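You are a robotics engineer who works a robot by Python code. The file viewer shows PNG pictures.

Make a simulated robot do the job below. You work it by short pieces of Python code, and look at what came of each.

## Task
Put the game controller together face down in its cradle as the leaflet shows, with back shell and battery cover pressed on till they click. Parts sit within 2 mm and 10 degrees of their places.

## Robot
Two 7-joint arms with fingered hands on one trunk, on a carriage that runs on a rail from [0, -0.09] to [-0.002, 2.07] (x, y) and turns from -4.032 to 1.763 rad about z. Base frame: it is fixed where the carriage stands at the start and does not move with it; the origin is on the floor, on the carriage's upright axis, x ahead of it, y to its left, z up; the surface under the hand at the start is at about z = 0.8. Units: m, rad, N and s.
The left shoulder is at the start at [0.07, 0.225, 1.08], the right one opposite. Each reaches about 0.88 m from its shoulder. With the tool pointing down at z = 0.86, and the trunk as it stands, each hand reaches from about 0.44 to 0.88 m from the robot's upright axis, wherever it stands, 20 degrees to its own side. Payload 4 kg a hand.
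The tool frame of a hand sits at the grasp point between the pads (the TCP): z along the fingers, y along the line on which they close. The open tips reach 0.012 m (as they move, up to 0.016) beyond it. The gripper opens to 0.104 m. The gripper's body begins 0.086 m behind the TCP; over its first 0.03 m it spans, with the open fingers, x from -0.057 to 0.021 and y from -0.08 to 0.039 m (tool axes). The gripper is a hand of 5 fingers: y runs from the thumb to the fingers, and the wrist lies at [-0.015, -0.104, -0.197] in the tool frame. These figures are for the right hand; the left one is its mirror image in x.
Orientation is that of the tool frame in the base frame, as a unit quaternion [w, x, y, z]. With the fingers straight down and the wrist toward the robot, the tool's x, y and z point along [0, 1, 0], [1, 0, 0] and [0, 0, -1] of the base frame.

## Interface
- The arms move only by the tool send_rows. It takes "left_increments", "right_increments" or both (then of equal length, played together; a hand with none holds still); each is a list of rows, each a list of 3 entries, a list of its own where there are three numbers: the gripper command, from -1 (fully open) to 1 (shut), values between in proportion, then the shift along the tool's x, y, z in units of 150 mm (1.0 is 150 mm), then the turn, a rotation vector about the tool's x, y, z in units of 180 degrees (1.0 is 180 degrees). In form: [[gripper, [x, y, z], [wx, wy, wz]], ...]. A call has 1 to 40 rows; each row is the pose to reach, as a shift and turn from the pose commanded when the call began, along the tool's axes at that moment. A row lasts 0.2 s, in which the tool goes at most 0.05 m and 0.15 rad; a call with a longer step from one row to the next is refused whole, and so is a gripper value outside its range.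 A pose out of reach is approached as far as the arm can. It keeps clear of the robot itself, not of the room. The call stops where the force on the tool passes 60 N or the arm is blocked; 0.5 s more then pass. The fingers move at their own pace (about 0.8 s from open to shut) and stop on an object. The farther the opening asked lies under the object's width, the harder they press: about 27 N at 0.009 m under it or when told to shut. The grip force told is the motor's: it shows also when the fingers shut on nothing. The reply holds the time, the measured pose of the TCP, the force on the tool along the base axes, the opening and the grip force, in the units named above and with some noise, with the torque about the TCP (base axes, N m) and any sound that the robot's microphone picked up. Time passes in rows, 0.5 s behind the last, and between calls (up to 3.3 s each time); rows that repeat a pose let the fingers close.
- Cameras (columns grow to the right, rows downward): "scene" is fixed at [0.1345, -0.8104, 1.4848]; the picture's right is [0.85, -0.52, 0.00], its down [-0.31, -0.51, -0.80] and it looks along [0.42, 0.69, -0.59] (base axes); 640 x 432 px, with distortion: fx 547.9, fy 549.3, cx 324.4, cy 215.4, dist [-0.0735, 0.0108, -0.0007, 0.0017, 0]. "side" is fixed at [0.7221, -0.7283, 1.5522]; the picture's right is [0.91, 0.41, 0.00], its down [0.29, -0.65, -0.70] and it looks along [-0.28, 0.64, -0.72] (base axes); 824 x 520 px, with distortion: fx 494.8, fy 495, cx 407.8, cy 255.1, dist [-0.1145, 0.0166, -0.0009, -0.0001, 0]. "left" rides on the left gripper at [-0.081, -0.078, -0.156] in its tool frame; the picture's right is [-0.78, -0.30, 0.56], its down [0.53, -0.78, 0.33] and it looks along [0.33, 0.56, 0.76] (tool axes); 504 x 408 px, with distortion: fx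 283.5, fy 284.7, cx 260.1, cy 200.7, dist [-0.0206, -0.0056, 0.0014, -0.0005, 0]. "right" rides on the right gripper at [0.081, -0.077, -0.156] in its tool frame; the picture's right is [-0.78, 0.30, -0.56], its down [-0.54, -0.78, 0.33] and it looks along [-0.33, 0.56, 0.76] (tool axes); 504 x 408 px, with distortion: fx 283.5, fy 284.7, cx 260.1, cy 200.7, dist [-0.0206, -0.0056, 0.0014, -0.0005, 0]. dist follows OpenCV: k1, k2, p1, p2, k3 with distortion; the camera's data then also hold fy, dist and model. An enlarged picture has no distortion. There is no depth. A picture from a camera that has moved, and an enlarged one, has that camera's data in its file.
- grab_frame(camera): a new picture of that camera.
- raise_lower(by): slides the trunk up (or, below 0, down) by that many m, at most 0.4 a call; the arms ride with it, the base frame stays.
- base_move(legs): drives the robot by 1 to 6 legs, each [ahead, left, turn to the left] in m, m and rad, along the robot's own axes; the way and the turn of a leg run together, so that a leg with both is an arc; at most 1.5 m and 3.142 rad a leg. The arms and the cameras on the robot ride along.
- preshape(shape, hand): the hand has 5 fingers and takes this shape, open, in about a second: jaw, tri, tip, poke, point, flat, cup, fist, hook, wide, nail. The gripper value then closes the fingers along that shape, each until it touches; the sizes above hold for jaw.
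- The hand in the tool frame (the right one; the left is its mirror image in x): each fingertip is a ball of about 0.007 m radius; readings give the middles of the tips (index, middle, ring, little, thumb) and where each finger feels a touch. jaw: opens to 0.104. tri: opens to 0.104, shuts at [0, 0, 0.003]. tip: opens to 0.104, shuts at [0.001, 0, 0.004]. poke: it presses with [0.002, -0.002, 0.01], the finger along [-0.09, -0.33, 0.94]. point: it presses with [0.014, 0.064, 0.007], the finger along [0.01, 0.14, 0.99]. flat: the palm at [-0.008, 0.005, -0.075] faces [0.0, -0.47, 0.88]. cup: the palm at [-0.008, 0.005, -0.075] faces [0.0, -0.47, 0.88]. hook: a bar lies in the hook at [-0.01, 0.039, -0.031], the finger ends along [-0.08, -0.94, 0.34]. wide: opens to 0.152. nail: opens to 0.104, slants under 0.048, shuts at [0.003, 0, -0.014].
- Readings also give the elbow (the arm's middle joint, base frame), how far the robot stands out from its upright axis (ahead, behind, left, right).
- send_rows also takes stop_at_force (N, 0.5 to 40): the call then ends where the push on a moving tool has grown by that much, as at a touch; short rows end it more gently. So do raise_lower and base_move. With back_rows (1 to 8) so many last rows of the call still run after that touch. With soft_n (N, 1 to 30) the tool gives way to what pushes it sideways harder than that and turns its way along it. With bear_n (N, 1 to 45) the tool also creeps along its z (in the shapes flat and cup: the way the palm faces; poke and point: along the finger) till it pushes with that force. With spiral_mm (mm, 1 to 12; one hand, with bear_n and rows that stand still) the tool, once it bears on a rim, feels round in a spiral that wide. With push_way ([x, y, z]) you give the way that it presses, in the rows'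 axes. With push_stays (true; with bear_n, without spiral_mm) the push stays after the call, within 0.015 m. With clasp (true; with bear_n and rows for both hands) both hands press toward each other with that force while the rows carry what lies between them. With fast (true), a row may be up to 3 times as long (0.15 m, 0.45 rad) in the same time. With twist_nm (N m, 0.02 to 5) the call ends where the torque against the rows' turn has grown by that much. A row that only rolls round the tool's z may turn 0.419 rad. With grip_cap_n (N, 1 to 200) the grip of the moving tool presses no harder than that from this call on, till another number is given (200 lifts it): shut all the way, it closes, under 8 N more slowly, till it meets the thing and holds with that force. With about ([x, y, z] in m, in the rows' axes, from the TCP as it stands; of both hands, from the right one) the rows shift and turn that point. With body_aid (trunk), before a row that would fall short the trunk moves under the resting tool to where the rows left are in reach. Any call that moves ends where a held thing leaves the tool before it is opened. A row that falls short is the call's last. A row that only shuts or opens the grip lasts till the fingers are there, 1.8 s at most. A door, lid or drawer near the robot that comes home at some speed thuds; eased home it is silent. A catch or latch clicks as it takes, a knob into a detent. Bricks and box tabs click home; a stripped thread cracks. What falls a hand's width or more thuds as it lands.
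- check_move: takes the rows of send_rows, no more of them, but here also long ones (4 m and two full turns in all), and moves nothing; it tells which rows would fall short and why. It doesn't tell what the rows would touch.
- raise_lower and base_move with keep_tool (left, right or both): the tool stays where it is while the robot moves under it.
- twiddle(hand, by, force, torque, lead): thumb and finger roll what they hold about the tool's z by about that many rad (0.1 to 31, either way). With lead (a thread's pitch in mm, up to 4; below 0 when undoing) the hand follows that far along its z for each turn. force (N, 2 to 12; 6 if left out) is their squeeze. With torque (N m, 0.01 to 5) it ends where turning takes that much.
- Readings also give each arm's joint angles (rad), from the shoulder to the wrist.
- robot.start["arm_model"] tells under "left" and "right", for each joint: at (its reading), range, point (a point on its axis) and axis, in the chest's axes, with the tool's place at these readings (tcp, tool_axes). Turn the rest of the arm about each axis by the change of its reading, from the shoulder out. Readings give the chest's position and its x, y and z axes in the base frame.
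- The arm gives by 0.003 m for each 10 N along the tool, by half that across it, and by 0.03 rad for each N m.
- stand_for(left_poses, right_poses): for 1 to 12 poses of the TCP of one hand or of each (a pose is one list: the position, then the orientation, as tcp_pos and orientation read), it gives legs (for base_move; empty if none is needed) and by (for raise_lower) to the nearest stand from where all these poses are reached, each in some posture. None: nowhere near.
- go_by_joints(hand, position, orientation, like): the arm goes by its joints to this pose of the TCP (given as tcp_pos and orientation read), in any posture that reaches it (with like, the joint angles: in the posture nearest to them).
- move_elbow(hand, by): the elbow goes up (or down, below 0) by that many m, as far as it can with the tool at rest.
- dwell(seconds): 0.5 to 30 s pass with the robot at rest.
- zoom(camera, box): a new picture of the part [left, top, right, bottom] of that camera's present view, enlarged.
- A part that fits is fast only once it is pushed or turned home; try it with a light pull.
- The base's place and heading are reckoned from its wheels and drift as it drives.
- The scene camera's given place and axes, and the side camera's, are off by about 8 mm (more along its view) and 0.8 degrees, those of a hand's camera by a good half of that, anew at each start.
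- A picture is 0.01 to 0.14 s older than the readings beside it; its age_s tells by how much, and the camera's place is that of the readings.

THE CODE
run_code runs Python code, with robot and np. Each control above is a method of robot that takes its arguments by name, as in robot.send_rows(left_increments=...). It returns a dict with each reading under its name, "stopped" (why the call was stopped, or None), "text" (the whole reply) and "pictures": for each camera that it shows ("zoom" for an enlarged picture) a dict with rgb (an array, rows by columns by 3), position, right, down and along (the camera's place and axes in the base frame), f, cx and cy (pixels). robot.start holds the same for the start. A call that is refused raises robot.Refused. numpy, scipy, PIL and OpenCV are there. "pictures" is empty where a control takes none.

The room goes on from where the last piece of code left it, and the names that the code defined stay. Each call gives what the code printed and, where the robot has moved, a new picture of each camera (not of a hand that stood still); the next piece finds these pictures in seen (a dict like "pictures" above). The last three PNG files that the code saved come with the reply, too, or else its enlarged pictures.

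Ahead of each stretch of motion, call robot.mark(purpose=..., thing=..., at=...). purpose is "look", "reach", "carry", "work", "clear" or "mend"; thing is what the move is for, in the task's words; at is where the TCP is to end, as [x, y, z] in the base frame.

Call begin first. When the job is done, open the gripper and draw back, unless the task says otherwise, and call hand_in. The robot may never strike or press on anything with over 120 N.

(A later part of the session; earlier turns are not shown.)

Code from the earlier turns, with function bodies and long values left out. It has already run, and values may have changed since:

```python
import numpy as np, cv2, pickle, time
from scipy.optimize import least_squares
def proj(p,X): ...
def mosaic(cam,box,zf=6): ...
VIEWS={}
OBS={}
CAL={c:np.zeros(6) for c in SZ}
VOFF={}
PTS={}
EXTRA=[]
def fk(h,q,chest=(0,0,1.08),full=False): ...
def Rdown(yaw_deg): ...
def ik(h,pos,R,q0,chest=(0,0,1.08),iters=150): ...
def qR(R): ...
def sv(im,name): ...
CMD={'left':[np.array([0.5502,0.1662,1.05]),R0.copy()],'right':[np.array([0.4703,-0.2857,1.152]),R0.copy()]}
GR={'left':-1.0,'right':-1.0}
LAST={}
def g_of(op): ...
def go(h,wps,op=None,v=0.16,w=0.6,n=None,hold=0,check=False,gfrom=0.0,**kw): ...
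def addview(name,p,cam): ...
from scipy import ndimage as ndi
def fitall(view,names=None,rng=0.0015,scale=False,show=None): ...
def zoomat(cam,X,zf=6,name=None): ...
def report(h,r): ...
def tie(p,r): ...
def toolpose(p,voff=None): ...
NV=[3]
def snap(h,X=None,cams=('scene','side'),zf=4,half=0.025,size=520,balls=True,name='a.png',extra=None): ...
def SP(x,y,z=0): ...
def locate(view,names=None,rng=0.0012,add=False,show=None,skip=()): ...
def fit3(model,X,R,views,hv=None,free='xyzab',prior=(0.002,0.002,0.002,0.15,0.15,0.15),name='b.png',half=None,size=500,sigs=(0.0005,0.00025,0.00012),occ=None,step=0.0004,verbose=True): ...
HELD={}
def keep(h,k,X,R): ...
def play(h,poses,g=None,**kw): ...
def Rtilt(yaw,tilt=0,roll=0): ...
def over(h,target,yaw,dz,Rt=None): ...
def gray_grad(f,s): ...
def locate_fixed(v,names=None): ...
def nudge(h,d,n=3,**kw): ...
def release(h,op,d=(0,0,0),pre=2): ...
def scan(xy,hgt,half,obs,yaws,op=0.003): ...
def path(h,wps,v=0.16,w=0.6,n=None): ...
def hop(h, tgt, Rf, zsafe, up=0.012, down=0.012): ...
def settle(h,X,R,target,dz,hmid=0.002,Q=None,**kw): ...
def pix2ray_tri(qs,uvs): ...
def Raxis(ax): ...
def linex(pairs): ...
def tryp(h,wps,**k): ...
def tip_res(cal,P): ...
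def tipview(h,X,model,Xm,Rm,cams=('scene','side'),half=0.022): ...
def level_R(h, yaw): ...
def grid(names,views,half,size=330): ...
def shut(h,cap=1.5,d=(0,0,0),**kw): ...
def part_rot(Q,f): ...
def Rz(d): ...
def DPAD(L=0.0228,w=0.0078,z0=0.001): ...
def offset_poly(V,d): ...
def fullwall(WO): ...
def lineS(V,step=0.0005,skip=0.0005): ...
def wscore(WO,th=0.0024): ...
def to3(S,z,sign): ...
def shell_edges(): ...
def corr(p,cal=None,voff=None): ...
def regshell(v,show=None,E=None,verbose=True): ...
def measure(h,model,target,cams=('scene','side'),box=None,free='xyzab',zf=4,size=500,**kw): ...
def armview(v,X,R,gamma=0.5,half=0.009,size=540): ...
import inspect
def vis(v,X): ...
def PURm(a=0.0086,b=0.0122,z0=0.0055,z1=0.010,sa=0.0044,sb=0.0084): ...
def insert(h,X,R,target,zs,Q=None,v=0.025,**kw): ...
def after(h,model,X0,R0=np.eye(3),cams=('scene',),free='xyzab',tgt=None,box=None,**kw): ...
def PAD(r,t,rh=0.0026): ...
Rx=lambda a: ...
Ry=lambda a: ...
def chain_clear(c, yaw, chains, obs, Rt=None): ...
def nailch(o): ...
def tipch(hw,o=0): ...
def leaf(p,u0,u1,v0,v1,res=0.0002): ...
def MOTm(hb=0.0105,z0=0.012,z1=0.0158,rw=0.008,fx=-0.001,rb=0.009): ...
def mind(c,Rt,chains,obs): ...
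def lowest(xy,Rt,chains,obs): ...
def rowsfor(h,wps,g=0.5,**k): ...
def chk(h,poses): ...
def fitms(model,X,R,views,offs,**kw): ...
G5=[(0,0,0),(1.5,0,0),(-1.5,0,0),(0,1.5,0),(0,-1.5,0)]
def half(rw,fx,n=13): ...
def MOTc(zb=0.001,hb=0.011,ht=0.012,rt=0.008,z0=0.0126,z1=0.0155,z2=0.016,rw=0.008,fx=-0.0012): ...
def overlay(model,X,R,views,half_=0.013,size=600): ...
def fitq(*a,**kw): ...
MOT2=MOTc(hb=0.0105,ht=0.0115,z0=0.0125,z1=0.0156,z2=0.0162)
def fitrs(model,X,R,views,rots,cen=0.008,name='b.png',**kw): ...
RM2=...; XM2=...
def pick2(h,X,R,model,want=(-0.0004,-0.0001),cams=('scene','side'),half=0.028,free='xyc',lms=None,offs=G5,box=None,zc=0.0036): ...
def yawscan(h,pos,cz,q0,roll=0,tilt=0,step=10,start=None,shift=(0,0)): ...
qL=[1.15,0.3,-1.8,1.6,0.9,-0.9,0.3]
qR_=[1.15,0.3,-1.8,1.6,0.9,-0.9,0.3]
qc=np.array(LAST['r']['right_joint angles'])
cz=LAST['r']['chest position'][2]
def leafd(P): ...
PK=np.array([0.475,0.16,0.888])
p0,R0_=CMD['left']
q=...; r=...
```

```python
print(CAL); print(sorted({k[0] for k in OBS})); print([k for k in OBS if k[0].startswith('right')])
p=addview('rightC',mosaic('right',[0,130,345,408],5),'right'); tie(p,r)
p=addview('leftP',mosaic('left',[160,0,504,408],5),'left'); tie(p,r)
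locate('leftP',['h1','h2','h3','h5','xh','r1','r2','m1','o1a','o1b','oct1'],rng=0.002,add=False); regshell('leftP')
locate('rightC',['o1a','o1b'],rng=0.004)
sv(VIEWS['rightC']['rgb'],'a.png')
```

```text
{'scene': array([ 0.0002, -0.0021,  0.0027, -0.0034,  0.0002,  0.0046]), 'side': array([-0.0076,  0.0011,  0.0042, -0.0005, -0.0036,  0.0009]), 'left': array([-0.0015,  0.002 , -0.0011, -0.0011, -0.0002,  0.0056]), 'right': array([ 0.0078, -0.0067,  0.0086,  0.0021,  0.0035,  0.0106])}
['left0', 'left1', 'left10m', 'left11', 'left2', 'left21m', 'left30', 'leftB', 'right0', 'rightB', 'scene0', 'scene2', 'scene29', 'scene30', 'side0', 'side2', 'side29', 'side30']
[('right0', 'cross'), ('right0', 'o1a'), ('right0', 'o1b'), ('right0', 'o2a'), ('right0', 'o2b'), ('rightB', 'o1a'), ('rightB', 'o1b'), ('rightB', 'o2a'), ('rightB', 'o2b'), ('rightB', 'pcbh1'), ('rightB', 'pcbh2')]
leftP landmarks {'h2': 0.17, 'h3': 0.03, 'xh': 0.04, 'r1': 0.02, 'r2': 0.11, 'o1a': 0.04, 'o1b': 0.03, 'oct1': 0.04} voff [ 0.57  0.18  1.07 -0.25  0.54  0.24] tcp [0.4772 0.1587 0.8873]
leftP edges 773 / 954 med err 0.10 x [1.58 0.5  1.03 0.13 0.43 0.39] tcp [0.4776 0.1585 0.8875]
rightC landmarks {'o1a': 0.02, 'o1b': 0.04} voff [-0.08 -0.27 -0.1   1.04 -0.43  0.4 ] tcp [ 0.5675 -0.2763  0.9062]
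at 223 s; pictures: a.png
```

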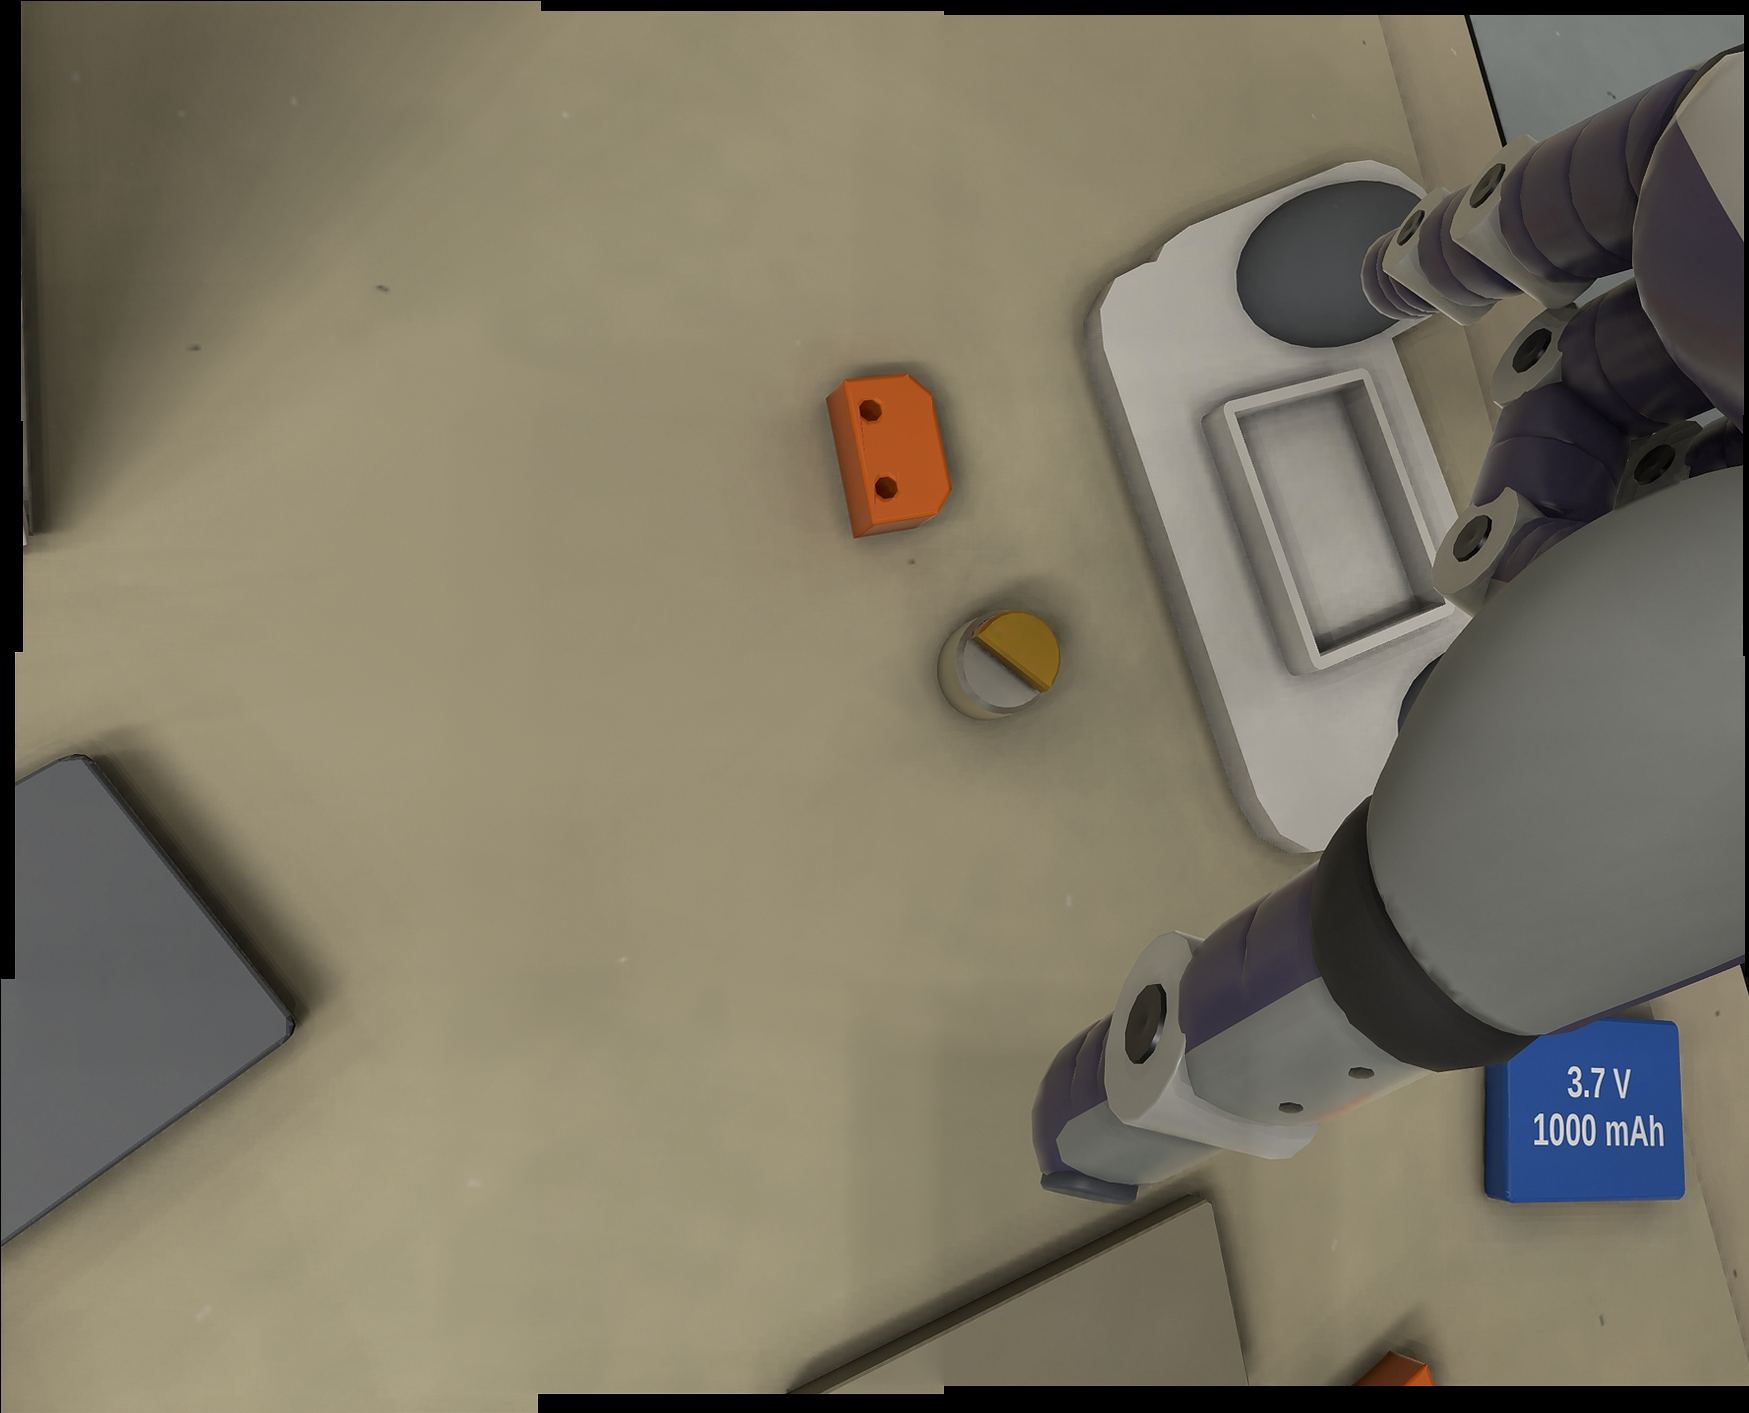

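```python
def specks(v,x0,x1,y0,y1,res=0.0002,th=3.5):
    p=corr(VIEWS[v]); xs=np.arange(x0,x1,res); ys=np.arange(y0,y1,res); XX,YY=np.meshgrid(xs,ys,indexing='ij')
    uv=proj(p,np.c_[XX.ravel(),YY.ravel(),np.full(XX.size,0.8096)]).reshape(*XX.shape,2).astype(np.float32)
    im=cv2.remap(p['rgb'],uv[...,0],uv[...,1],cv2.INTER_CUBIC).astype(np.float32); g=im.mean(2)
    bg=cv2.medianBlur(g.astype(np.uint8),31).astype(np.float32); d=ndi.gaussian_filter((g-bg)/np.maximum(bg,30)*100,2.0)
    mat=(np.abs(im[...,0]-im[...,1])<22)&(im[...,1]-im[...,2]>14)&(g>70); mat=ndi.binary_erosion(ndi.binary_closing(mat,iterations=6),iterations=14)
    out=[]
    for sg in(1,-1):
        e=sg*d; pk=(e==ndi.maximum_filter(e,21))&(e>th)&mat
        for i,j in zip(*np.nonzero(pk)):
            if 8<i<len(xs)-8 and 8<j<len(ys)-8:
                w=np.clip(e[i-7:i+8,j-7:j+8]-0.5*e[i,j],0,None)
                if (w>0).sum()<110: out.append(((w*XX[i-7:i+8,j-7:j+8]).sum()/w.sum(),(w*YY[i-7:i+8,j-7:j+8]).sum()/w.sum(),sg*e[i,j]))
    return np.array(out)
SPK={v:specks(v,0.42,0.78,-0.41,-0.15) for v in ['rightC','right0','rightB','sideC','sceneC','side0','scene0']}
print({v:len(a) for v,a in SPK.items()})
M=[]
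for a in SPK['rightC']:
    m={}
    for v,B in SPK.items():
        if v!='rightC' and len(B):
            d=np.linalg.norm(B[:,:2]-a[:2],axis=1); j=d.argmin()
            if d[j]<0.0025 and B[j,2]*a[2]>0: m[v]=B[j]
    print(a.round(4),{v:((b[:2]-a[:2])*1e3).round(1).tolist() for v,b in m.items()}); M.append((a,m))
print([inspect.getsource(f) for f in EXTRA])
```

```text
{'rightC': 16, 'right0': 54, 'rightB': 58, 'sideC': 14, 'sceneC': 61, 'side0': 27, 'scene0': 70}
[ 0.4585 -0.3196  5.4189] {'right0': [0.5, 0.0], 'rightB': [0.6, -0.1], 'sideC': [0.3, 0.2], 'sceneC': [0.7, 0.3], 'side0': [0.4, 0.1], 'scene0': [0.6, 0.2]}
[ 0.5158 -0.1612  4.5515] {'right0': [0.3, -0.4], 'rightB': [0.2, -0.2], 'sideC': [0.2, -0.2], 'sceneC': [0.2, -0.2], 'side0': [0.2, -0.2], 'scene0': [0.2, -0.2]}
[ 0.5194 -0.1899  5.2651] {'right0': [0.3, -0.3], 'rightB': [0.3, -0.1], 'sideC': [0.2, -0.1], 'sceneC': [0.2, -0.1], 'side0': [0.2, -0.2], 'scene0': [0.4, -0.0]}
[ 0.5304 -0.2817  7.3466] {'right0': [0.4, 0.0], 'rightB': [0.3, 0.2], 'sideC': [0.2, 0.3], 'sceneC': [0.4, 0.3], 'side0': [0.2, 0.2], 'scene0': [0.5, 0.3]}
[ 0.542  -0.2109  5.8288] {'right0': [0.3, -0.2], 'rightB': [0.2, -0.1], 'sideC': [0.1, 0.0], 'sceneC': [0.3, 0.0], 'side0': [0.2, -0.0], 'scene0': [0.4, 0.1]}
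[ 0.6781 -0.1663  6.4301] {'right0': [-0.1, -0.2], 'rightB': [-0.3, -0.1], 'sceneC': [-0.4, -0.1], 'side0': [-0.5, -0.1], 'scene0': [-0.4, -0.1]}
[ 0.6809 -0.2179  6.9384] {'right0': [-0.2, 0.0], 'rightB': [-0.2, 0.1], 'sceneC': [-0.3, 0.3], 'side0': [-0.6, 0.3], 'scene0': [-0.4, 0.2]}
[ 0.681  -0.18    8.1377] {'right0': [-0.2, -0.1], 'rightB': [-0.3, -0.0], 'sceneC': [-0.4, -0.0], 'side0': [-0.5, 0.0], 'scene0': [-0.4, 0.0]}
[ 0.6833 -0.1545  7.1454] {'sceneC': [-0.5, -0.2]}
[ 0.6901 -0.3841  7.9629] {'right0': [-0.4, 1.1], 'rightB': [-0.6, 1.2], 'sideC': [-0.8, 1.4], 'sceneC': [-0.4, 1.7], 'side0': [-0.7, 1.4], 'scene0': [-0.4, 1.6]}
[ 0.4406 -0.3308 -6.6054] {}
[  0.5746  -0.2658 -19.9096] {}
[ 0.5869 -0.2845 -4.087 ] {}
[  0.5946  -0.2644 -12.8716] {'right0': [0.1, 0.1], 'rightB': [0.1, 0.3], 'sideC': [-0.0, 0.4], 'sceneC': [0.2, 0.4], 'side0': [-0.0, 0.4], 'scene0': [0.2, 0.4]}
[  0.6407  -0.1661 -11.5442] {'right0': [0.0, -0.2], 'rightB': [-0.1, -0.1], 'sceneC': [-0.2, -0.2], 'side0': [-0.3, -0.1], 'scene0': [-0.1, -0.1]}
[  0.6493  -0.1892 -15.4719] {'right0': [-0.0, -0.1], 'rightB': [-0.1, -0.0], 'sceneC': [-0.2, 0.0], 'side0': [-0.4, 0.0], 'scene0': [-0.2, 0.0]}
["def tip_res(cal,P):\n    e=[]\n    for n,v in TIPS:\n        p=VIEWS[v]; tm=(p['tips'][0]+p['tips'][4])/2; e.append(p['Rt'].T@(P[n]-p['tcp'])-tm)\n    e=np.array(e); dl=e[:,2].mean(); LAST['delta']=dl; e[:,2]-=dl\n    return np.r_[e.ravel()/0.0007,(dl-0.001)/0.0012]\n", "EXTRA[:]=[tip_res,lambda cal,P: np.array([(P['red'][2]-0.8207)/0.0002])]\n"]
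at 223 s; pictures: none, as the robot has not moved
```

```python
RO=[]  # (view, X, uv, sigma px)
def addro(v,X,Xseen,sg=0.00012):
    q=corr(VIEWS[v]); RO.append((v,np.array(X),proj(q,Xseen)[0],sg*q['f']/np.linalg.norm(X-q['position'])))
fx_=['sideC','sceneC','side0','scene0']
for v in ['rightC','right0','rightB']:
    n=0
    for a in SPK[v]:
        m=[]
        for w in fx_:
            B=SPK[w]; d=np.linalg.norm(B[:,:2]-a[:2],axis=1); j=d.argmin()
            if d[j]<0.002 and B[j,2]*a[2]>0: m.append(B[j,:2])
        if len(m)>=3 and np.std(m,0).max()<0.0003: addro(v,np.r_[np.mean(m,0),0.8096],np.r_[a[:2],0.8096],0.00018); n+=1
    print(v,n)
for (v,n),o in OBS.items():
    if v.startswith('right'): RO.append((v,PTS[n],np.array(o[:2]),o[2]))
for n,a in fitall('rightC',['o1a','o1b']).items(): addro('rightC',PTS[n],a['X'])
RT=[]  # (view, tool point, uv, sigma px)
def calright(verbose=True):
    vn=sorted({o[0] for o in RO})
    def res(x):
        r=[x[:6]/(0.55*np.array([0.009,0.009,0.009,0.005,0.005,0.009]))]
        for i,v in enumerate(vn):
            vo=x[6+6*i:12+6*i]; q=corr(VIEWS[v],x[:6],vo); O=[o for o in RO if o[0]==v]
            e=(proj(q,np.array([o[1] for o in O]))-np.array([o[2] for o in O]))/np.array([o[3] for o in O])[:,None]; n=np.linalg.norm(e,axis=1,keepdims=True)
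            r+=[(e/(1+(n/2.5)**2)**0.25).ravel(),vo/np.array([0.0012]*3+[0.0005]*3)]
        for v,Pt,uv,sg in RT:
            t,Rt=toolpose(VIEWS[v],np.zeros(6)); r.append((proj(corr(VIEWS[v],x[:6],np.zeros(6)),t+Rt@Pt)[0]-uv)/sg)
        return np.concatenate(r)
    s=least_squares(res,np.r_[CAL['right'],np.concatenate([VOFF.get(v,np.zeros(6)) for v in vn])],x_scale=1e-3)
    CAL['right']=s.x[:6].copy()
    for i,v in enumerate(vn): VOFF[v]=s.x[6+6*i:12+6*i].copy()
    sd=np.sqrt(np.diag(np.linalg.inv(s.jac.T@s.jac)))
    print('right',(s.x[:6]*1e3).round(2),'sd',(sd[:6]*1e3).round(2),'rms',np.sqrt((s.fun**2).mean()).round(2),{v:(VOFF[v]*1e3).round(2).tolist() for v in vn})
calright()
XM2,RM2=fit3(MOT2,XM2,RM2,['sceneM2','sideM2','rightC'],free='xyzc',sigs=(0.00025,0.00012))
```

```text
rightC 12
right0 19
rightB 20
right [ 8.6  -5.57  9.49  2.33  2.6  11.23] sd [0.91 0.92 0.81 0.43 0.46 0.31] rms 0.65 {'right0': [0.04, -0.02, 0.73, -0.26, -0.11, -0.03], 'rightB': [-0.7, -0.33, -0.85, -0.39, -0.17, 0.26], 'rightC': [0.49, 0.56, 0.21, 0.61, -0.3, -0.3]}
fit X [ 0.5732 -0.2736  0.8094] axis [0. 0. 1.] tilt 0.0 yaw -45.4 scores [(556, 2.19), (602, 2.78), (530, 2.3)]
at 223 s; pictures: b.png
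```

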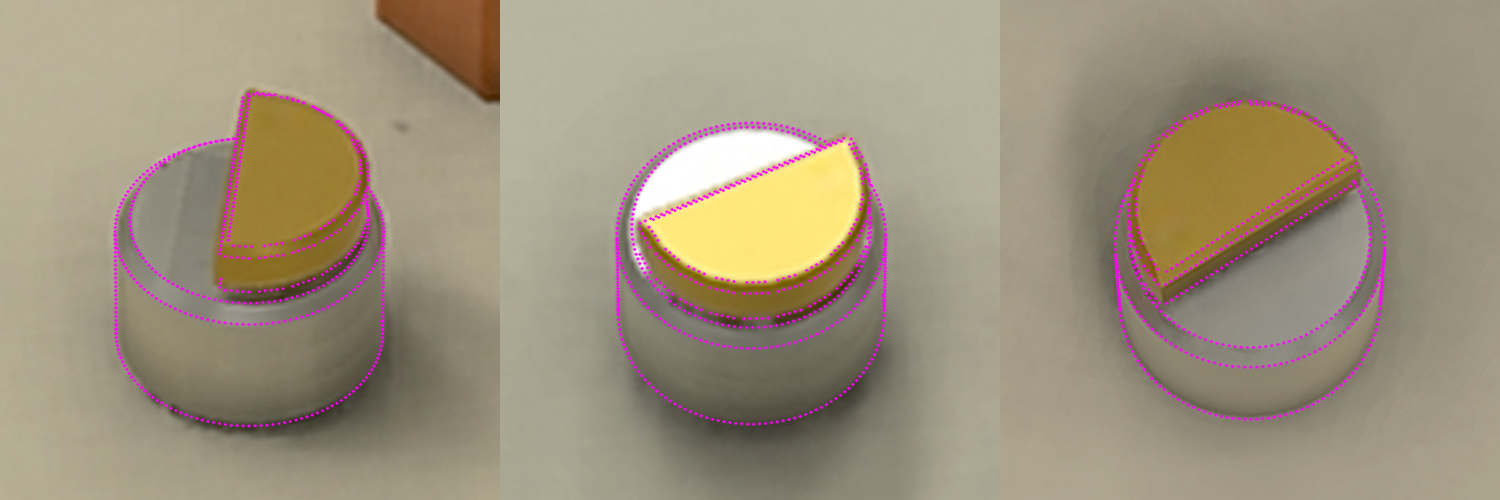

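```python
Rp=Rdown(-45)
tgt=np.array([XM2[0],XM2[1],0.8096+0.0128+0.002])-Rp@np.array([0.0004,-0.0001,0]); print(tgt)
print(chk('right',[(tgt,-45),(tgt+[0,0,0.05],-45),([0.431,-0.007,0.875],0),([0.431,-0.007,0.85],0),([0.44,-0.02,0.88],-5),([0.613,-0.262,0.87],-90),([0.613,-0.262,0.8224],-90),([0.613,-0.262,0.87],-90),([0.513,-0.032,0.87],0),([0.513,-0.032,0.847],0)]))
poses=path('right',[(tgt+[0,0,0.030],-44,0.9),(tgt+[0,0,0.010],Rp,0.4),(tgt,Rp,0.5)]); poses+=[poses[-1]]*2
n=len(poses); g=[-1+(g_of(0.030)+1)*min(1,(i+1)/4) for i in range(n)]
r=play('right',poses,g,grip_cap_n=2)
d,Xh,Rh=pick2('right',XM2,RM2,MOT2,want=(0.0004,-0.0001),box=[90,130,330,340])
```

```text
[ 0.573  -0.274   0.8244]
every row is in reach
t=225.9 right cmd [ 0.573  -0.274   0.8244] yaw -45.0 meas-cmd mm [-0.1  0.4 -0.2] rot mrad [-0.4  6.3  5. ] F [0.5, -0.8, 0.7] open 0.0302 grip 0.1 stopped None 
    tips mm [-0.2 22.3  4. ] [  0.6 -23.    3.5] q [1.061, 0.766, -1.55, 1.653, 0.525, -1.428, 1.868] chest z 1.2487
    >> left_mean force: [0.26, 0.31, 0.09] | right_mean force: [-0.19, -0.19, 0.3]
[(2.56, [-1.2, 0.4, 0.0]), (2.55, [-1.2, 0.4, 0.0]), (2.55, [-1.2, 0.4, 0.0]), (2.55, [-1.2, 0.4, 0.0]), (2.55, [-1.2, 0.4, 0.0])]
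fit X [ 0.5721 -0.2733  0.8094] axis [0. 0. 1.] tilt 0.0 yaw -46.7 scores [(537, 2.55)]
view 103 part in tool mm [-0.43 -1.04 14.98] seen-known [-1.16  0.39  0.  ] tcp [ 0.5732 -0.2737  0.8244] shift mm [-1.3   0.06  0.  ]
at 226 s; pictures: scene, right, side, a.png
```

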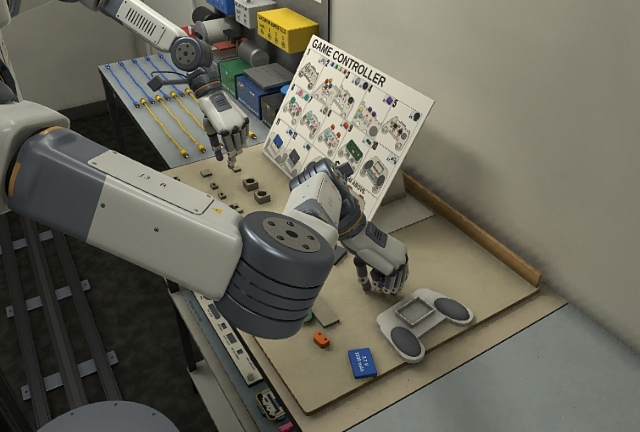

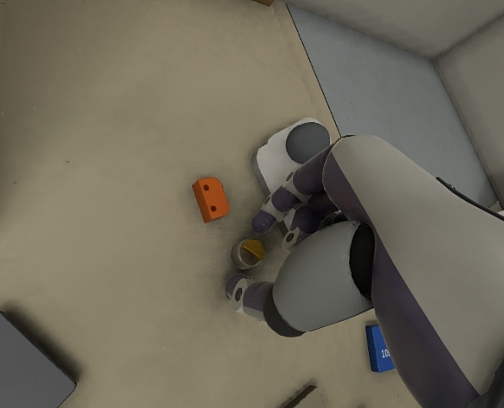

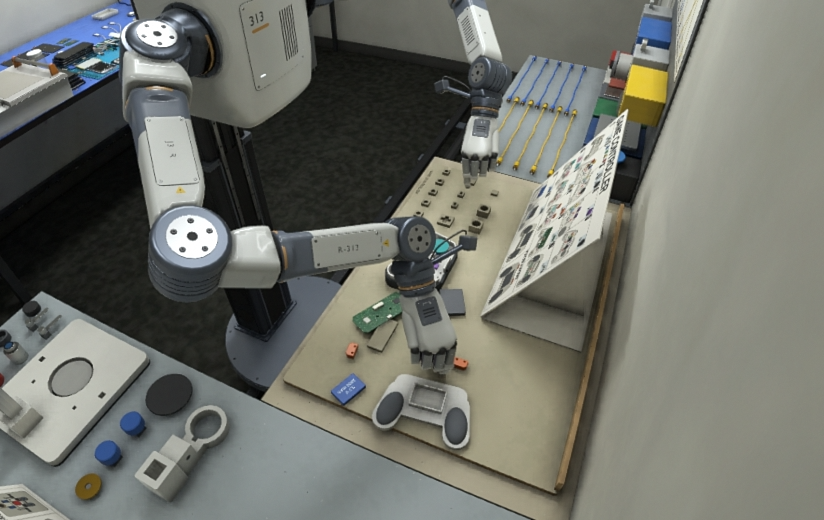

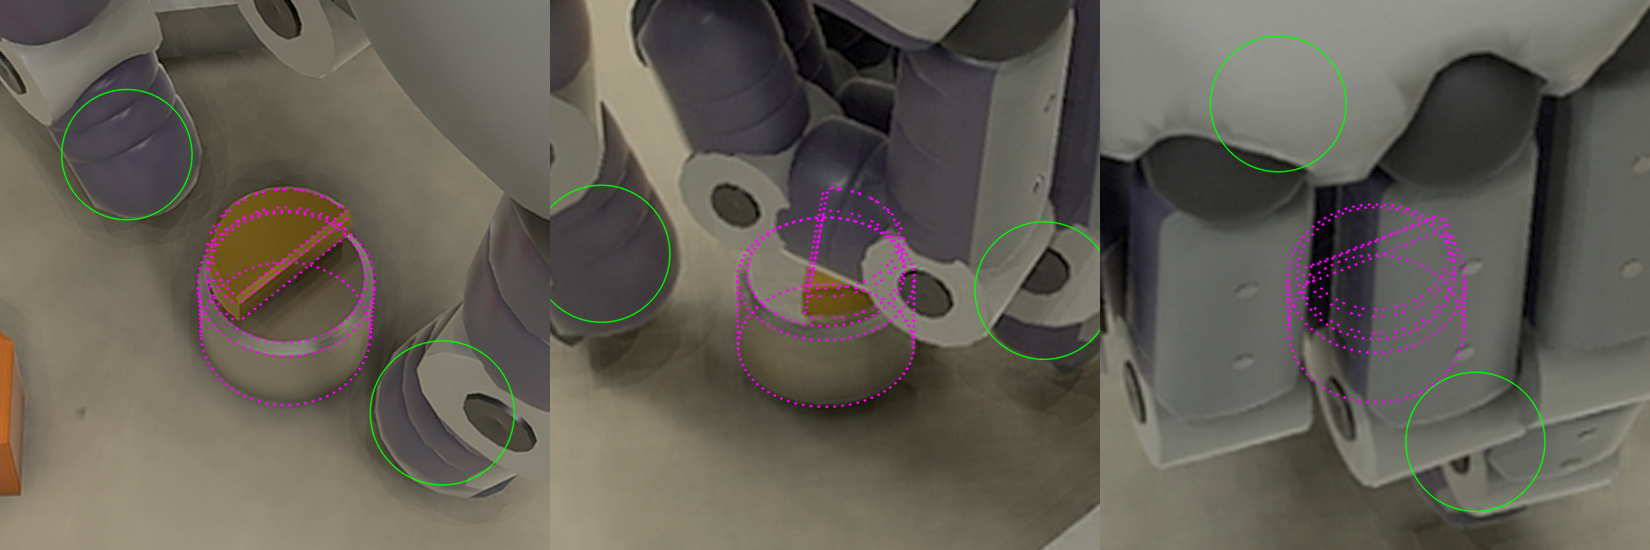

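```python
def toolcrop(v,Pt,half=0.012,size=300,mirror=False):
    p=VIEWS[v]; t,Rt=toolpose(p); q=corr(p); m=np.array([-1,1,1.]) if mirror else np.ones(3)
    a=np.array(Pt)-np.array([0.081,-0.077,-0.15]); a/=np.linalg.norm(a); r_=np.cross(a,[0,0,-1.]); r_/=np.linalg.norm(r_); dn=np.cross(a,r_)
    vv,uu=(np.mgrid[0:size,0:size]-size/2)*2*half/size
    Pp=(np.array(Pt)+uu.reshape(-1,1)*r_+vv.reshape(-1,1)*dn)*m
    uv=proj(q,t+Pp@Rt.T).reshape(size,size,2).astype(np.float32)
    return cv2.remap(p['rgb'],uv[...,0],uv[...,1],cv2.INTER_CUBIC),r_,dn
def mirrorcmp(lv,rv,pts,add=False):
    ims=[]
    for Pt in pts:
        A,r_,dn=toolcrop(lv,Pt,mirror=True); B,_,_=toolcrop(rv,Pt)
        def G(im):
            g=ndi.gaussian_filter(np.sqrt(im.astype(np.float32)+4),(1.5,1.5,0)); return np.sqrt(sum((np.gradient(g,axis=k)**2).sum(2) for k in(0,1))).astype(np.float32)
        a,b=np.sqrt(G(A)),np.sqrt(G(B)); c=cv2.matchTemplate(b,a[45:-45,45:-45],cv2.TM_CCOEFF_NORMED); i,j=np.unravel_index(c.argmax(),c.shape)
        du,dv=(j-45)*0.08,(i-45)*0.08; print(Pt,'shift mm',round(du,2),round(dv,2),'ncc',round(float(c.max()),2)); ims.append(np.vstack([A,B]))
        if add:
            t,Rt=toolpose(VIEWS[rv]); RT.append((rv,np.array(Pt),proj(corr(VIEWS[rv]),t+Rt@(np.array(Pt)+du*1e-3*r_+dv*1e-3*dn))[0],0.0004*VIEWS[rv]['f']/0.19))
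    sv(np.hstack(ims),'a.png')
FP=[(0,0.022,0.004),(0.004,0.031,-0.009),(0.006,-0.035,-0.016),(0,-0.024,0.004),(-0.004,0.006,-0.026)]
mirrorcmp('left95','right103',FP); mirrorcmp('left96','right103',FP)
```

```text
(0, 0.022, 0.004) shift mm 1.6 -0.64 ncc 0.56
(0.004, 0.031, -0.009) shift mm 1.76 -0.48 ncc 0.74
(0.006, -0.035, -0.016) shift mm 0.88 -0.56 ncc 0.8
(0, -0.024, 0.004) shift mm 0.96 -0.4 ncc 0.78
(-0.004, 0.006, -0.026) shift mm 1.6 -0.4 ncc 0.6
(0, 0.022, 0.004) shift mm 1.52 -0.64 ncc 0.55
(0.004, 0.031, -0.009) shift mm 1.76 -0.48 ncc 0.74
(0.006, -0.035, -0.016) shift mm 0.88 -0.56 ncc 0.79
(0, -0.024, 0.004) shift mm 0.96 -0.32 ncc 0.77
(-0.004, 0.006, -0.026) shift mm 1.52 -0.48 ncc 0.61
at 226 s; pictures: a.png
```

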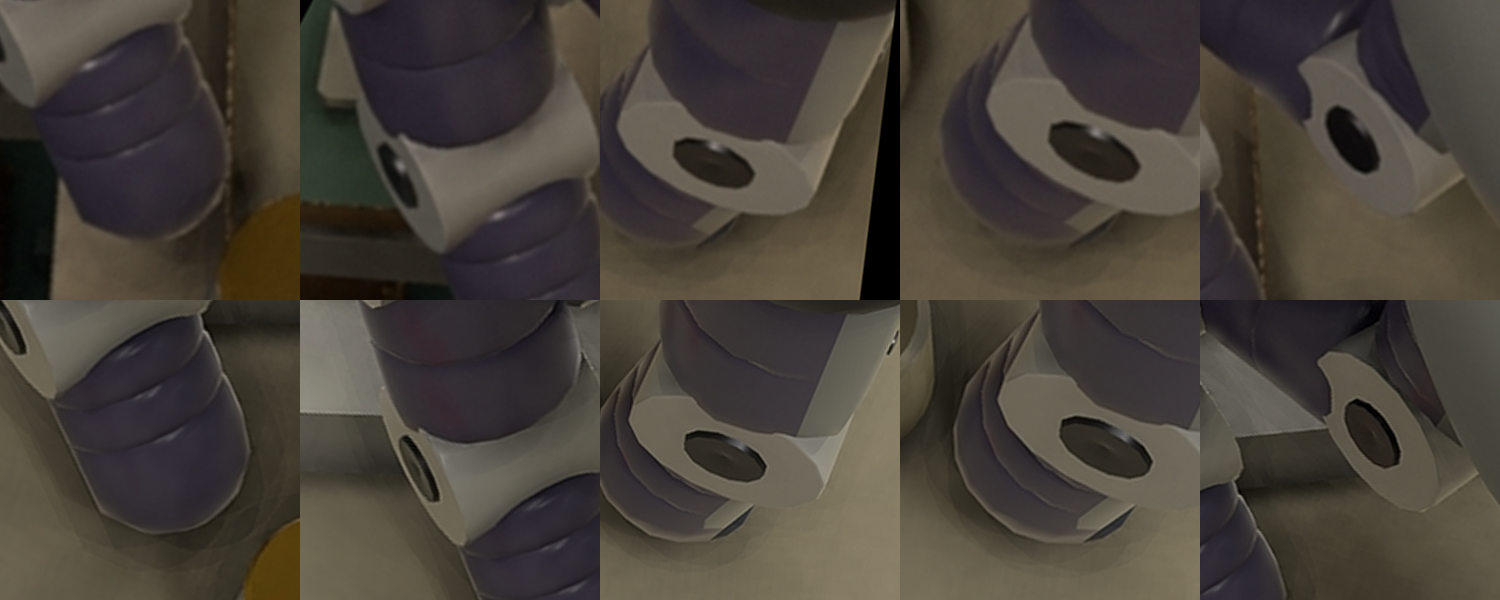

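```python
mirrorcmp('left96','right103',FP,add=True)
p=addview('right103m',mosaic('right',[0,60,345,408],4),'right'); tie(p,LAST['r'])
SPK['right103m']=specks('right103m',0.42,0.78,-0.41,-0.15)
def addspecks(v,tol=0.0025):
    n=0
    for a in SPK[v]:
        m=[]
        for w in fx_:
            B=SPK[w]; d=np.linalg.norm(B[:,:2]-a[:2],axis=1); j=d.argmin()
            if d[j]<tol and B[j,2]*a[2]>0: m.append(B[j,:2])
        if len(m)>=3 and np.std(m,0).max()<0.0003: addro(v,np.r_[np.mean(m,0),0.8096],np.r_[a[:2],0.8096],0.00018); n+=1
    print(v,n)
addspecks('right103m')
for n,a in fitall('right103m',['o1a','o1b'],rng=0.003).items(): addro('right103m',PTS[n],a['X'])
calright()
Xh,Rh=fitms(MOT2,XM2,RM2,['right103m'],G5,hv='right103m',free='xyc',name=None)
t,Rt=toolpose(VIEWS['right103m']); print(t,Rt.T@(Xh-t)*1e3); mirrorcmp('left96','right103',FP)
```

```text
(0, 0.022, 0.004) shift mm 1.52 -0.64 ncc 0.55
(0.004, 0.031, -0.009) shift mm 1.76 -0.48 ncc 0.74
(0.006, -0.035, -0.016) shift mm 0.88 -0.56 ncc 0.79
(0, -0.024, 0.004) shift mm 0.96 -0.32 ncc 0.77
(-0.004, 0.006, -0.026) shift mm 1.52 -0.48 ncc 0.61
right103m 10
right [ 9.98 -5.65 10.41  1.62  1.39 11.21] sd [0.73 0.78 0.67 0.21 0.21 0.25] rms 0.72 {'right0': [-0.28, -0.53, 0.63, -0.5, -0.69, 0.13], 'right103m': [1.21, 0.44, -0.28, 0.15, -0.32, 0.42], 'rightB': [-0.99, -0.81, -0.88, -0.48, -0.56, 0.45], 'rightC': [0.42, 0.29, 0.19, -0.29, -0.81, -0.27]}
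[(2.61, [0.1, 0.2, 0.0]), (2.61, [0.1, 0.2, 0.0]), (2.61, [0.1, 0.2, 0.0]), (2.6, [0.1, 0.2, 0.0]), (2.6, [0.1, 0.2, 0.0])]
fit X [ 0.5733 -0.2735  0.8094] axis [0. 0. 1.] tilt 0.0 yaw -46.8 scores [(537, 2.61)]
[ 0.5733 -0.274   0.8248] [ 0.394  -0.3267 15.3966]
(0, 0.022, 0.004) shift mm 0.4 -0.4 ncc 0.55
(0.004, 0.031, -0.009) shift mm 0.56 -0.32 ncc 0.74
(0.006, -0.035, -0.016) shift mm -0.16 0.0 ncc 0.79
(0, -0.024, 0.004) shift mm -0.08 0.16 ncc 0.76
(-0.004, 0.006, -0.026) shift mm 0.4 -0.16 ncc 0.61
at 226 s; pictures: a.png
```

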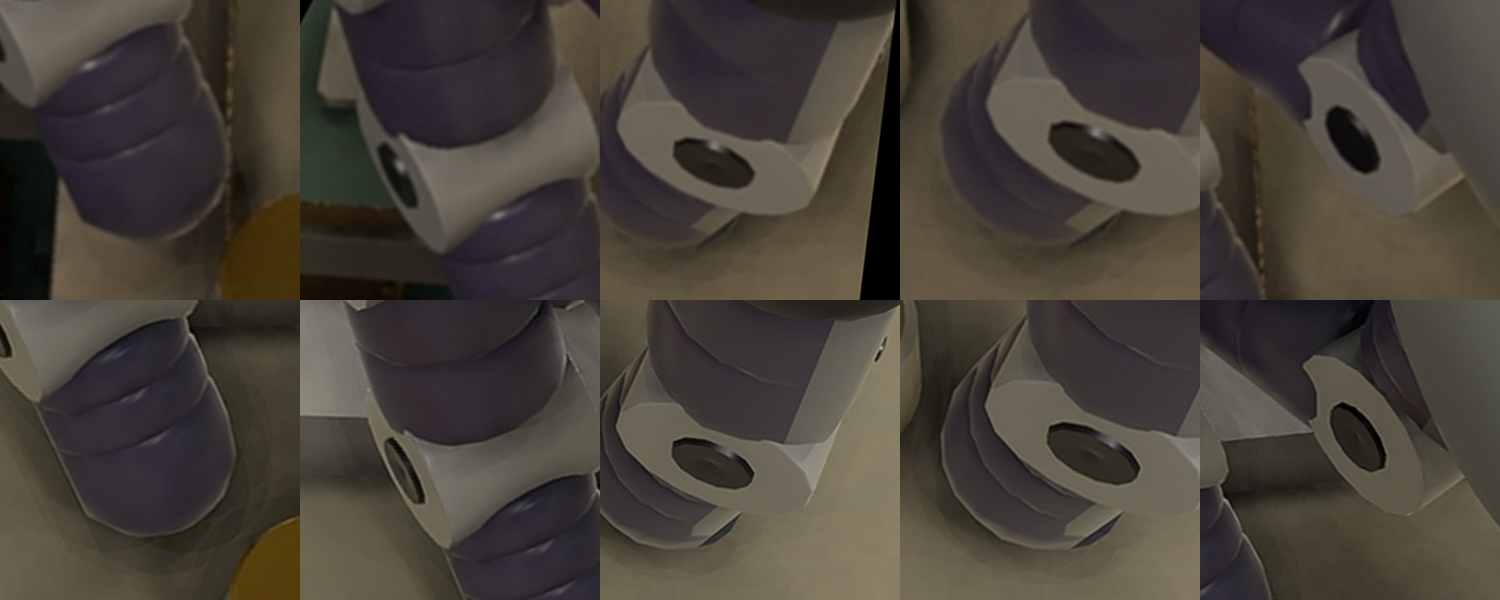

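```python
p0,Rc=CMD['right']
r=play('right',[(p0+[0,0,-0.0016],Rc),(p0+[0,0,-0.003],Rc),(p0+[0,0,-0.003],Rc),(p0+[0,0,-0.003],Rc)],[GR['right']]*3+[1.0],grip_cap_n=2)
k=snap('right',XM2+[0,0,0.008],cams=('scene',),name=None,zf=3)
X,R=fitms(MOT2,XM2,RM2,[f'right{k}'],G5[:3],hv=f'right{k}',free='xyabc',size=700,half=0.025,prior=(0.002,0.002,0.001,0.05,0.05,0.1))
keep('right',k,X,R); print(HELD['right'][0]*1e3)
```

```text
t=227.3 right cmd [ 0.573  -0.274   0.8214] yaw -45.0 meas-cmd mm [ 0.1 -0.2  1.1] rot mrad [-2.9 -3.4  0.5] F [1.6, -1.2, 3.3] open 0.0135 grip 0.0 stopped None 
    tips mm [ 0.2 17.8  4.6] [ -0.5 -13.8   2.9] q [1.056, 0.763, -1.55, 1.651, 0.515, -1.429, 1.876] chest z 1.2487
    >> left_mean force: [0.31, 0.09, -0.01] | right_mean force: [0.84, -0.54, 2.64] | right_touch: [[0.0027, 0.0198, 0.0131], -, -, -, -]
snap 104 tcp [ 0.5733 -0.2741  0.8229]
[(2.72, [2.3, -2.3, 0.0]), (2.71, [2.3, -2.3, 0.0]), (2.71, [2.3, -2.3, 0.0])]
fit X [ 0.5755 -0.276   0.8094] axis [-0.019  0.036  0.999] tilt 2.3 yaw -48.3 scores [(456, 2.71)]
[ 0.1986  2.8426 13.4271]
at 227 s; pictures: scene, right, side, b.png
```

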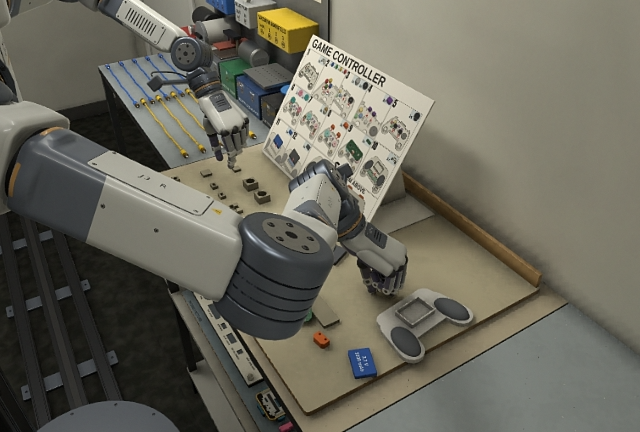

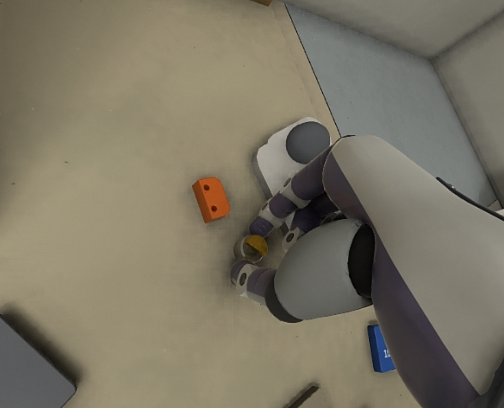

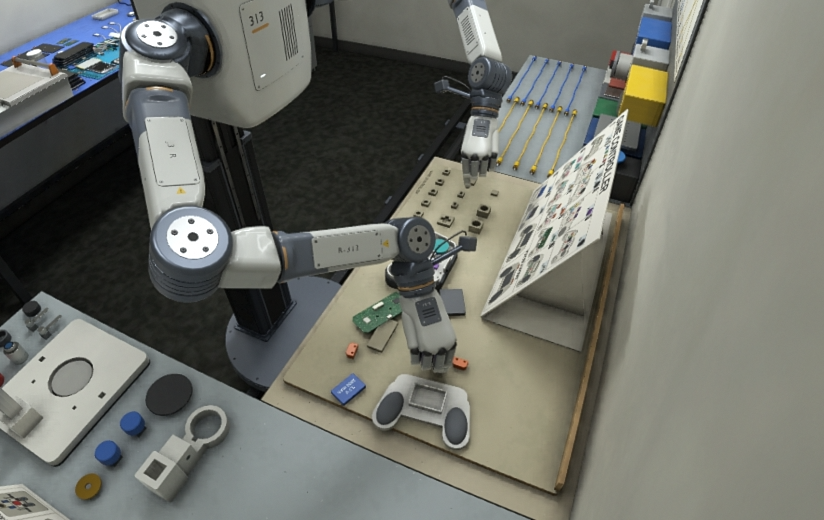

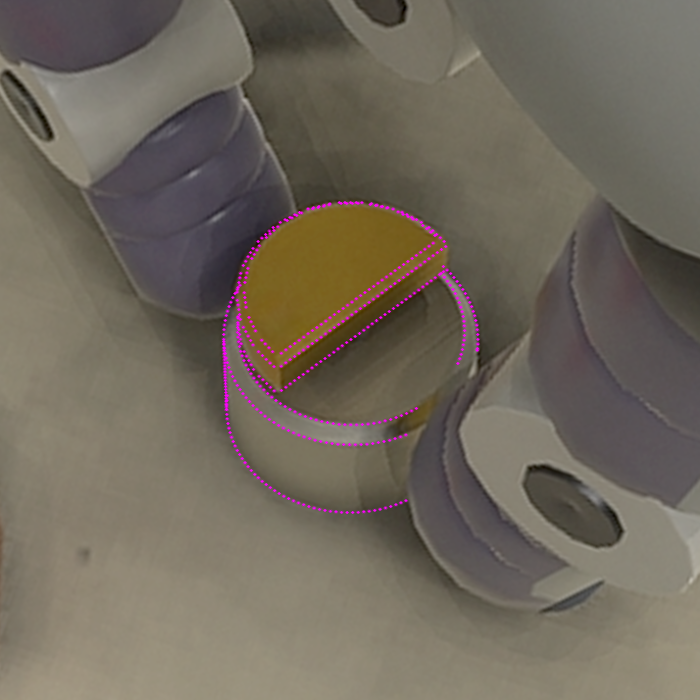

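```python
p0,Rc=CMD['right']; Rn=Rc@Rx(-1.5)
q=p0+[0,0,0.0010]+Rc@[0,0.0005,0]
r=play('right',[(q,Rn)]*4,grip_cap_n=2.5)
k=snap('right',XM2+[0,0,0.008],cams=('scene',),name=None,zf=3)
X,R=fitms(MOT2,XM2+[0.0007,-0.0007,0],RM2,[f'right{k}'],G5,hv=f'right{k}',free='xyabc',size=700,half=0.025,prior=(0.002,0.002,0.001,0.05,0.05,0.1))
keep('right',k,X,R); print(HELD['right'][0]*1e3)
```

```text
t=228.3 right cmd [ 0.5734 -0.2744  0.8224] yaw -45.0 meas-cmd mm [-0.8  0.4 -0.2] rot mrad [-1.7 -0.7  0.5] F [1.8, 1.0, 3.1] open 0.011 grip 2.4 stopped None 
    tips mm [-0.4 14.6  5.4] [ -0.7 -12.5   3.2] q [1.052, 0.759, -1.557, 1.658, 0.489, -1.443, 1.892] chest z 1.2487
    >> left_mean force: [-0.27, 0.49, -0.12] | right_mean force: [0.59, -0.36, 2.1] | right_touch: [[-0.0002, 0.0113, 0.0062], -, -, -, [0.0022, -0.0095, 0.0066]]
snap 105 tcp [ 0.5729 -0.2737  0.8224]
[(2.77, [0.8, -0.3, 0.0]), (2.77, [0.8, -0.4, 0.0]), (2.77, [0.8, -0.3, 0.0]), (2.76, [0.8, -0.3, 0.0]), (2.76, [0.8, -0.4, 0.0])]
fit X [ 0.5747 -0.2748  0.8095] axis [-0.027  0.041  0.999] tilt 2.8 yaw -49.1 scores [(424, 2.77)]
[ 0.5459  1.6688 12.9922]
at 228 s; pictures: scene, side, b.png
```

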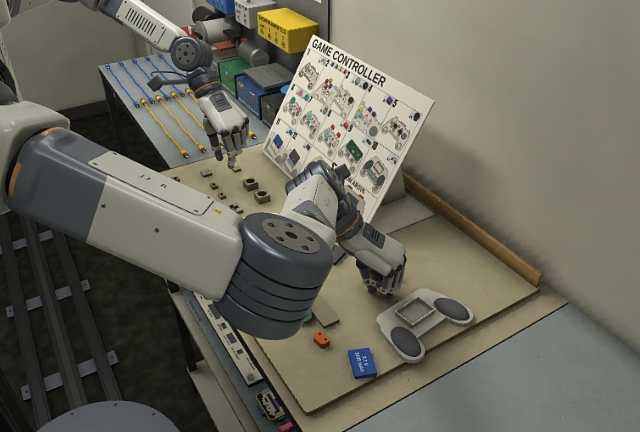

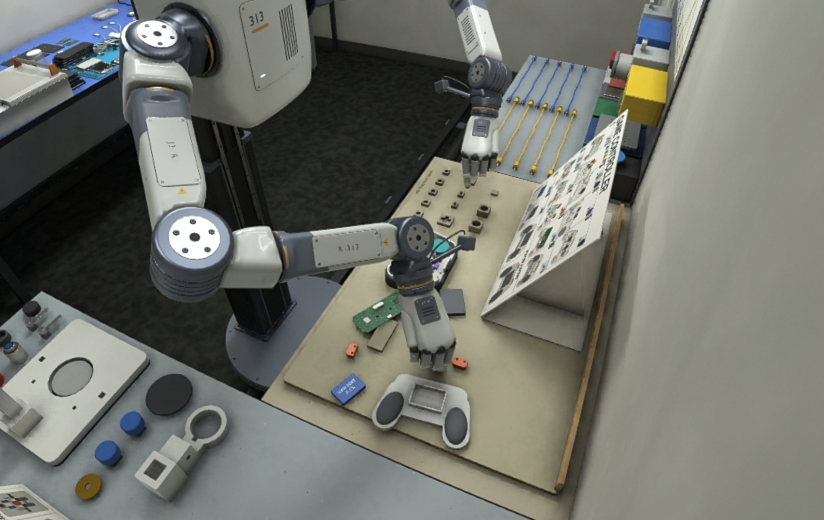

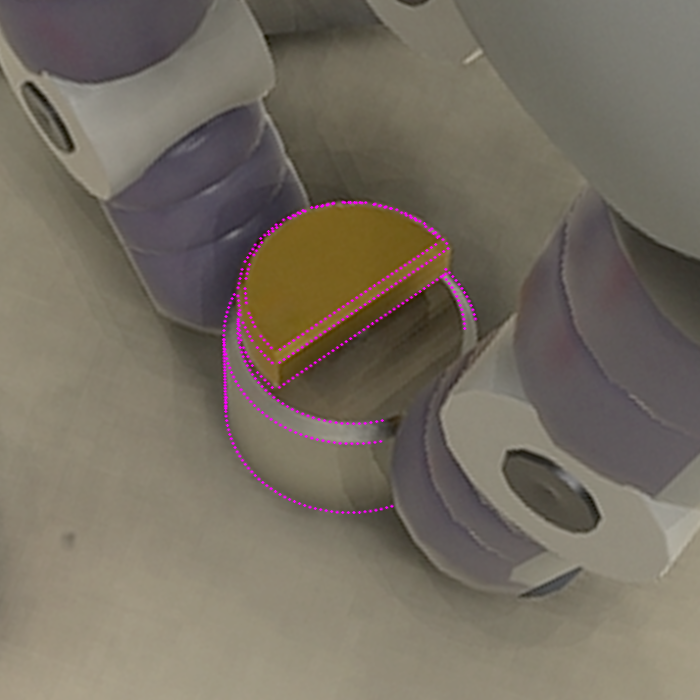

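```python
RBOX=[20,40,345,408]; LBOX=[205,0,350,160]
def views2(X,cams=('left','side'),h='right',box=None):
    r=LAST['r']; k=NV[0]; NV[0]+=1; hv=h+str(k)
    p=addview(hv,mosaic(h,box or RBOX,4),h); tie(p,r); regshell(hv)
    for c in cams:
        v=c+str(k)
        if c=='left':
            q=addview(v,mosaic('left',LBOX,6),'left'); tie(q,r); q['tcp']=VIEWS['leftP']['tcp']; VOFF[v]=VOFF['leftP'].copy()
        else: zoomat(c,(X+SP(-18,0,12))/2,6,v)
        try: regshell(v)
        except Exception as e: print(v,'no registration',e)
    return k,hv,[hv]+[c+str(k) for c in cams]
def measure2(model,target,cams=('left','side'),use=None,offs=None,h='right',box=None,**kw):
    k,hv,vs=views2(target,cams,h,box); t,Rt=toolpose(VIEWS[hv]); X=t+Rt@HELD[h][0]; R=Rt@HELD[h][1]
    if use: vs=[v for v in vs if v.rstrip('0123456789') in use]
    kw.setdefault('size',600)
    X,R=fitms(model,X,R,vs,offs,hv=hv,**kw) if offs else fit3(model,X,R,vs,hv=hv,**kw)
    keep(h,k,X,R); print('view',k,'part - target mm',((X-target)*1e3).round(2),'in tool',(HELD[h][0]*1e3).round(2),'tcp-cmd',((t-CMD[h][0])*1e3).round(2)); return X,R
GM2=SP(-49,57,0)
Rt=Rdown(2.5)@Rx(-1.0)
tgt=over('right',GM2,0,0.0145,Rt); print(tgt)
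robot.mark(purpose='carry',thing='second rumble motor',at=(tgt-[0,0,0.003]).tolist())
r=go('right',hop('right',tgt,Rt,0.876,up=0.02,down=0.012),hold=2,check=True,grip_cap_n=2.5)
if r: X,R=measure2(MOT2,GM2,free='xyzabc',prior=(0.002,0.002,0.001,0.08,0.08,0.1),offs=G5)
```

```text
[ 0.429  -0.0074  0.8552]
t=232.2 right cmd [ 0.429  -0.0074  0.8552] yaw 2.5 meas-cmd mm [ 0.1 -0.8 -0.3] rot mrad [-0.4  0.5  1.6] F [-0.7, -0.7, -0.8] open 0.0098 grip 2.8 stopped None 
    tips mm [-0.4 14.6  5.4] [  0.6 -14.2   3.2] q [1.072, 0.415, -1.744, 2.049, 0.332, -1.545, 1.703] chest z 1.2489
    >> left_mean force: [-0.32, 0.18, 0.19] | right_mean force: [0.19, 0.34, 0.28] | right_touch: [[-0.0005, 0.0104, 0.0049], -, -, -, [0.0016, -0.0075, 0.0036]]
right106 edges 332 / 402 med err 0.07 x [ 0.58 -0.58 -1.99  0.28 -0.21 -0.01] tcp [ 0.4294 -0.0082  0.8549]
left106 edges 458 / 528 med err 0.09 x [ 0.67 -0.63  0.67  0.33  0.25  0.33] tcp [0.4778 0.1584 0.8874]
side106 edges 619 / 748 med err 0.10 x [-0.38 -0.17 -0.24] 
[(2.42, [-0.6, 0.3, -0.5]), (2.42, [-0.6, 0.3, -0.5]), (2.42, [-0.6, 0.4, -0.5]), (2.42, [-0.5, 0.3, -0.5]), (2.41, [-0.5, 0.3, -0.5])]
fit X [ 0.4307 -0.0072  0.8414] axis [-0.045  0.001  0.999] tilt 2.6 yaw -3.6 scores [(431, 3.35), (468, 2.56), (444, 1.37)]
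view 106 part - target mm [-0.2  -0.42 13.65] in tool [ 0.91  1.12 13.48] tcp-cmd [ 0.38 -0.75 -0.35]
at 232 s; pictures: scene, right, side, b.png
```

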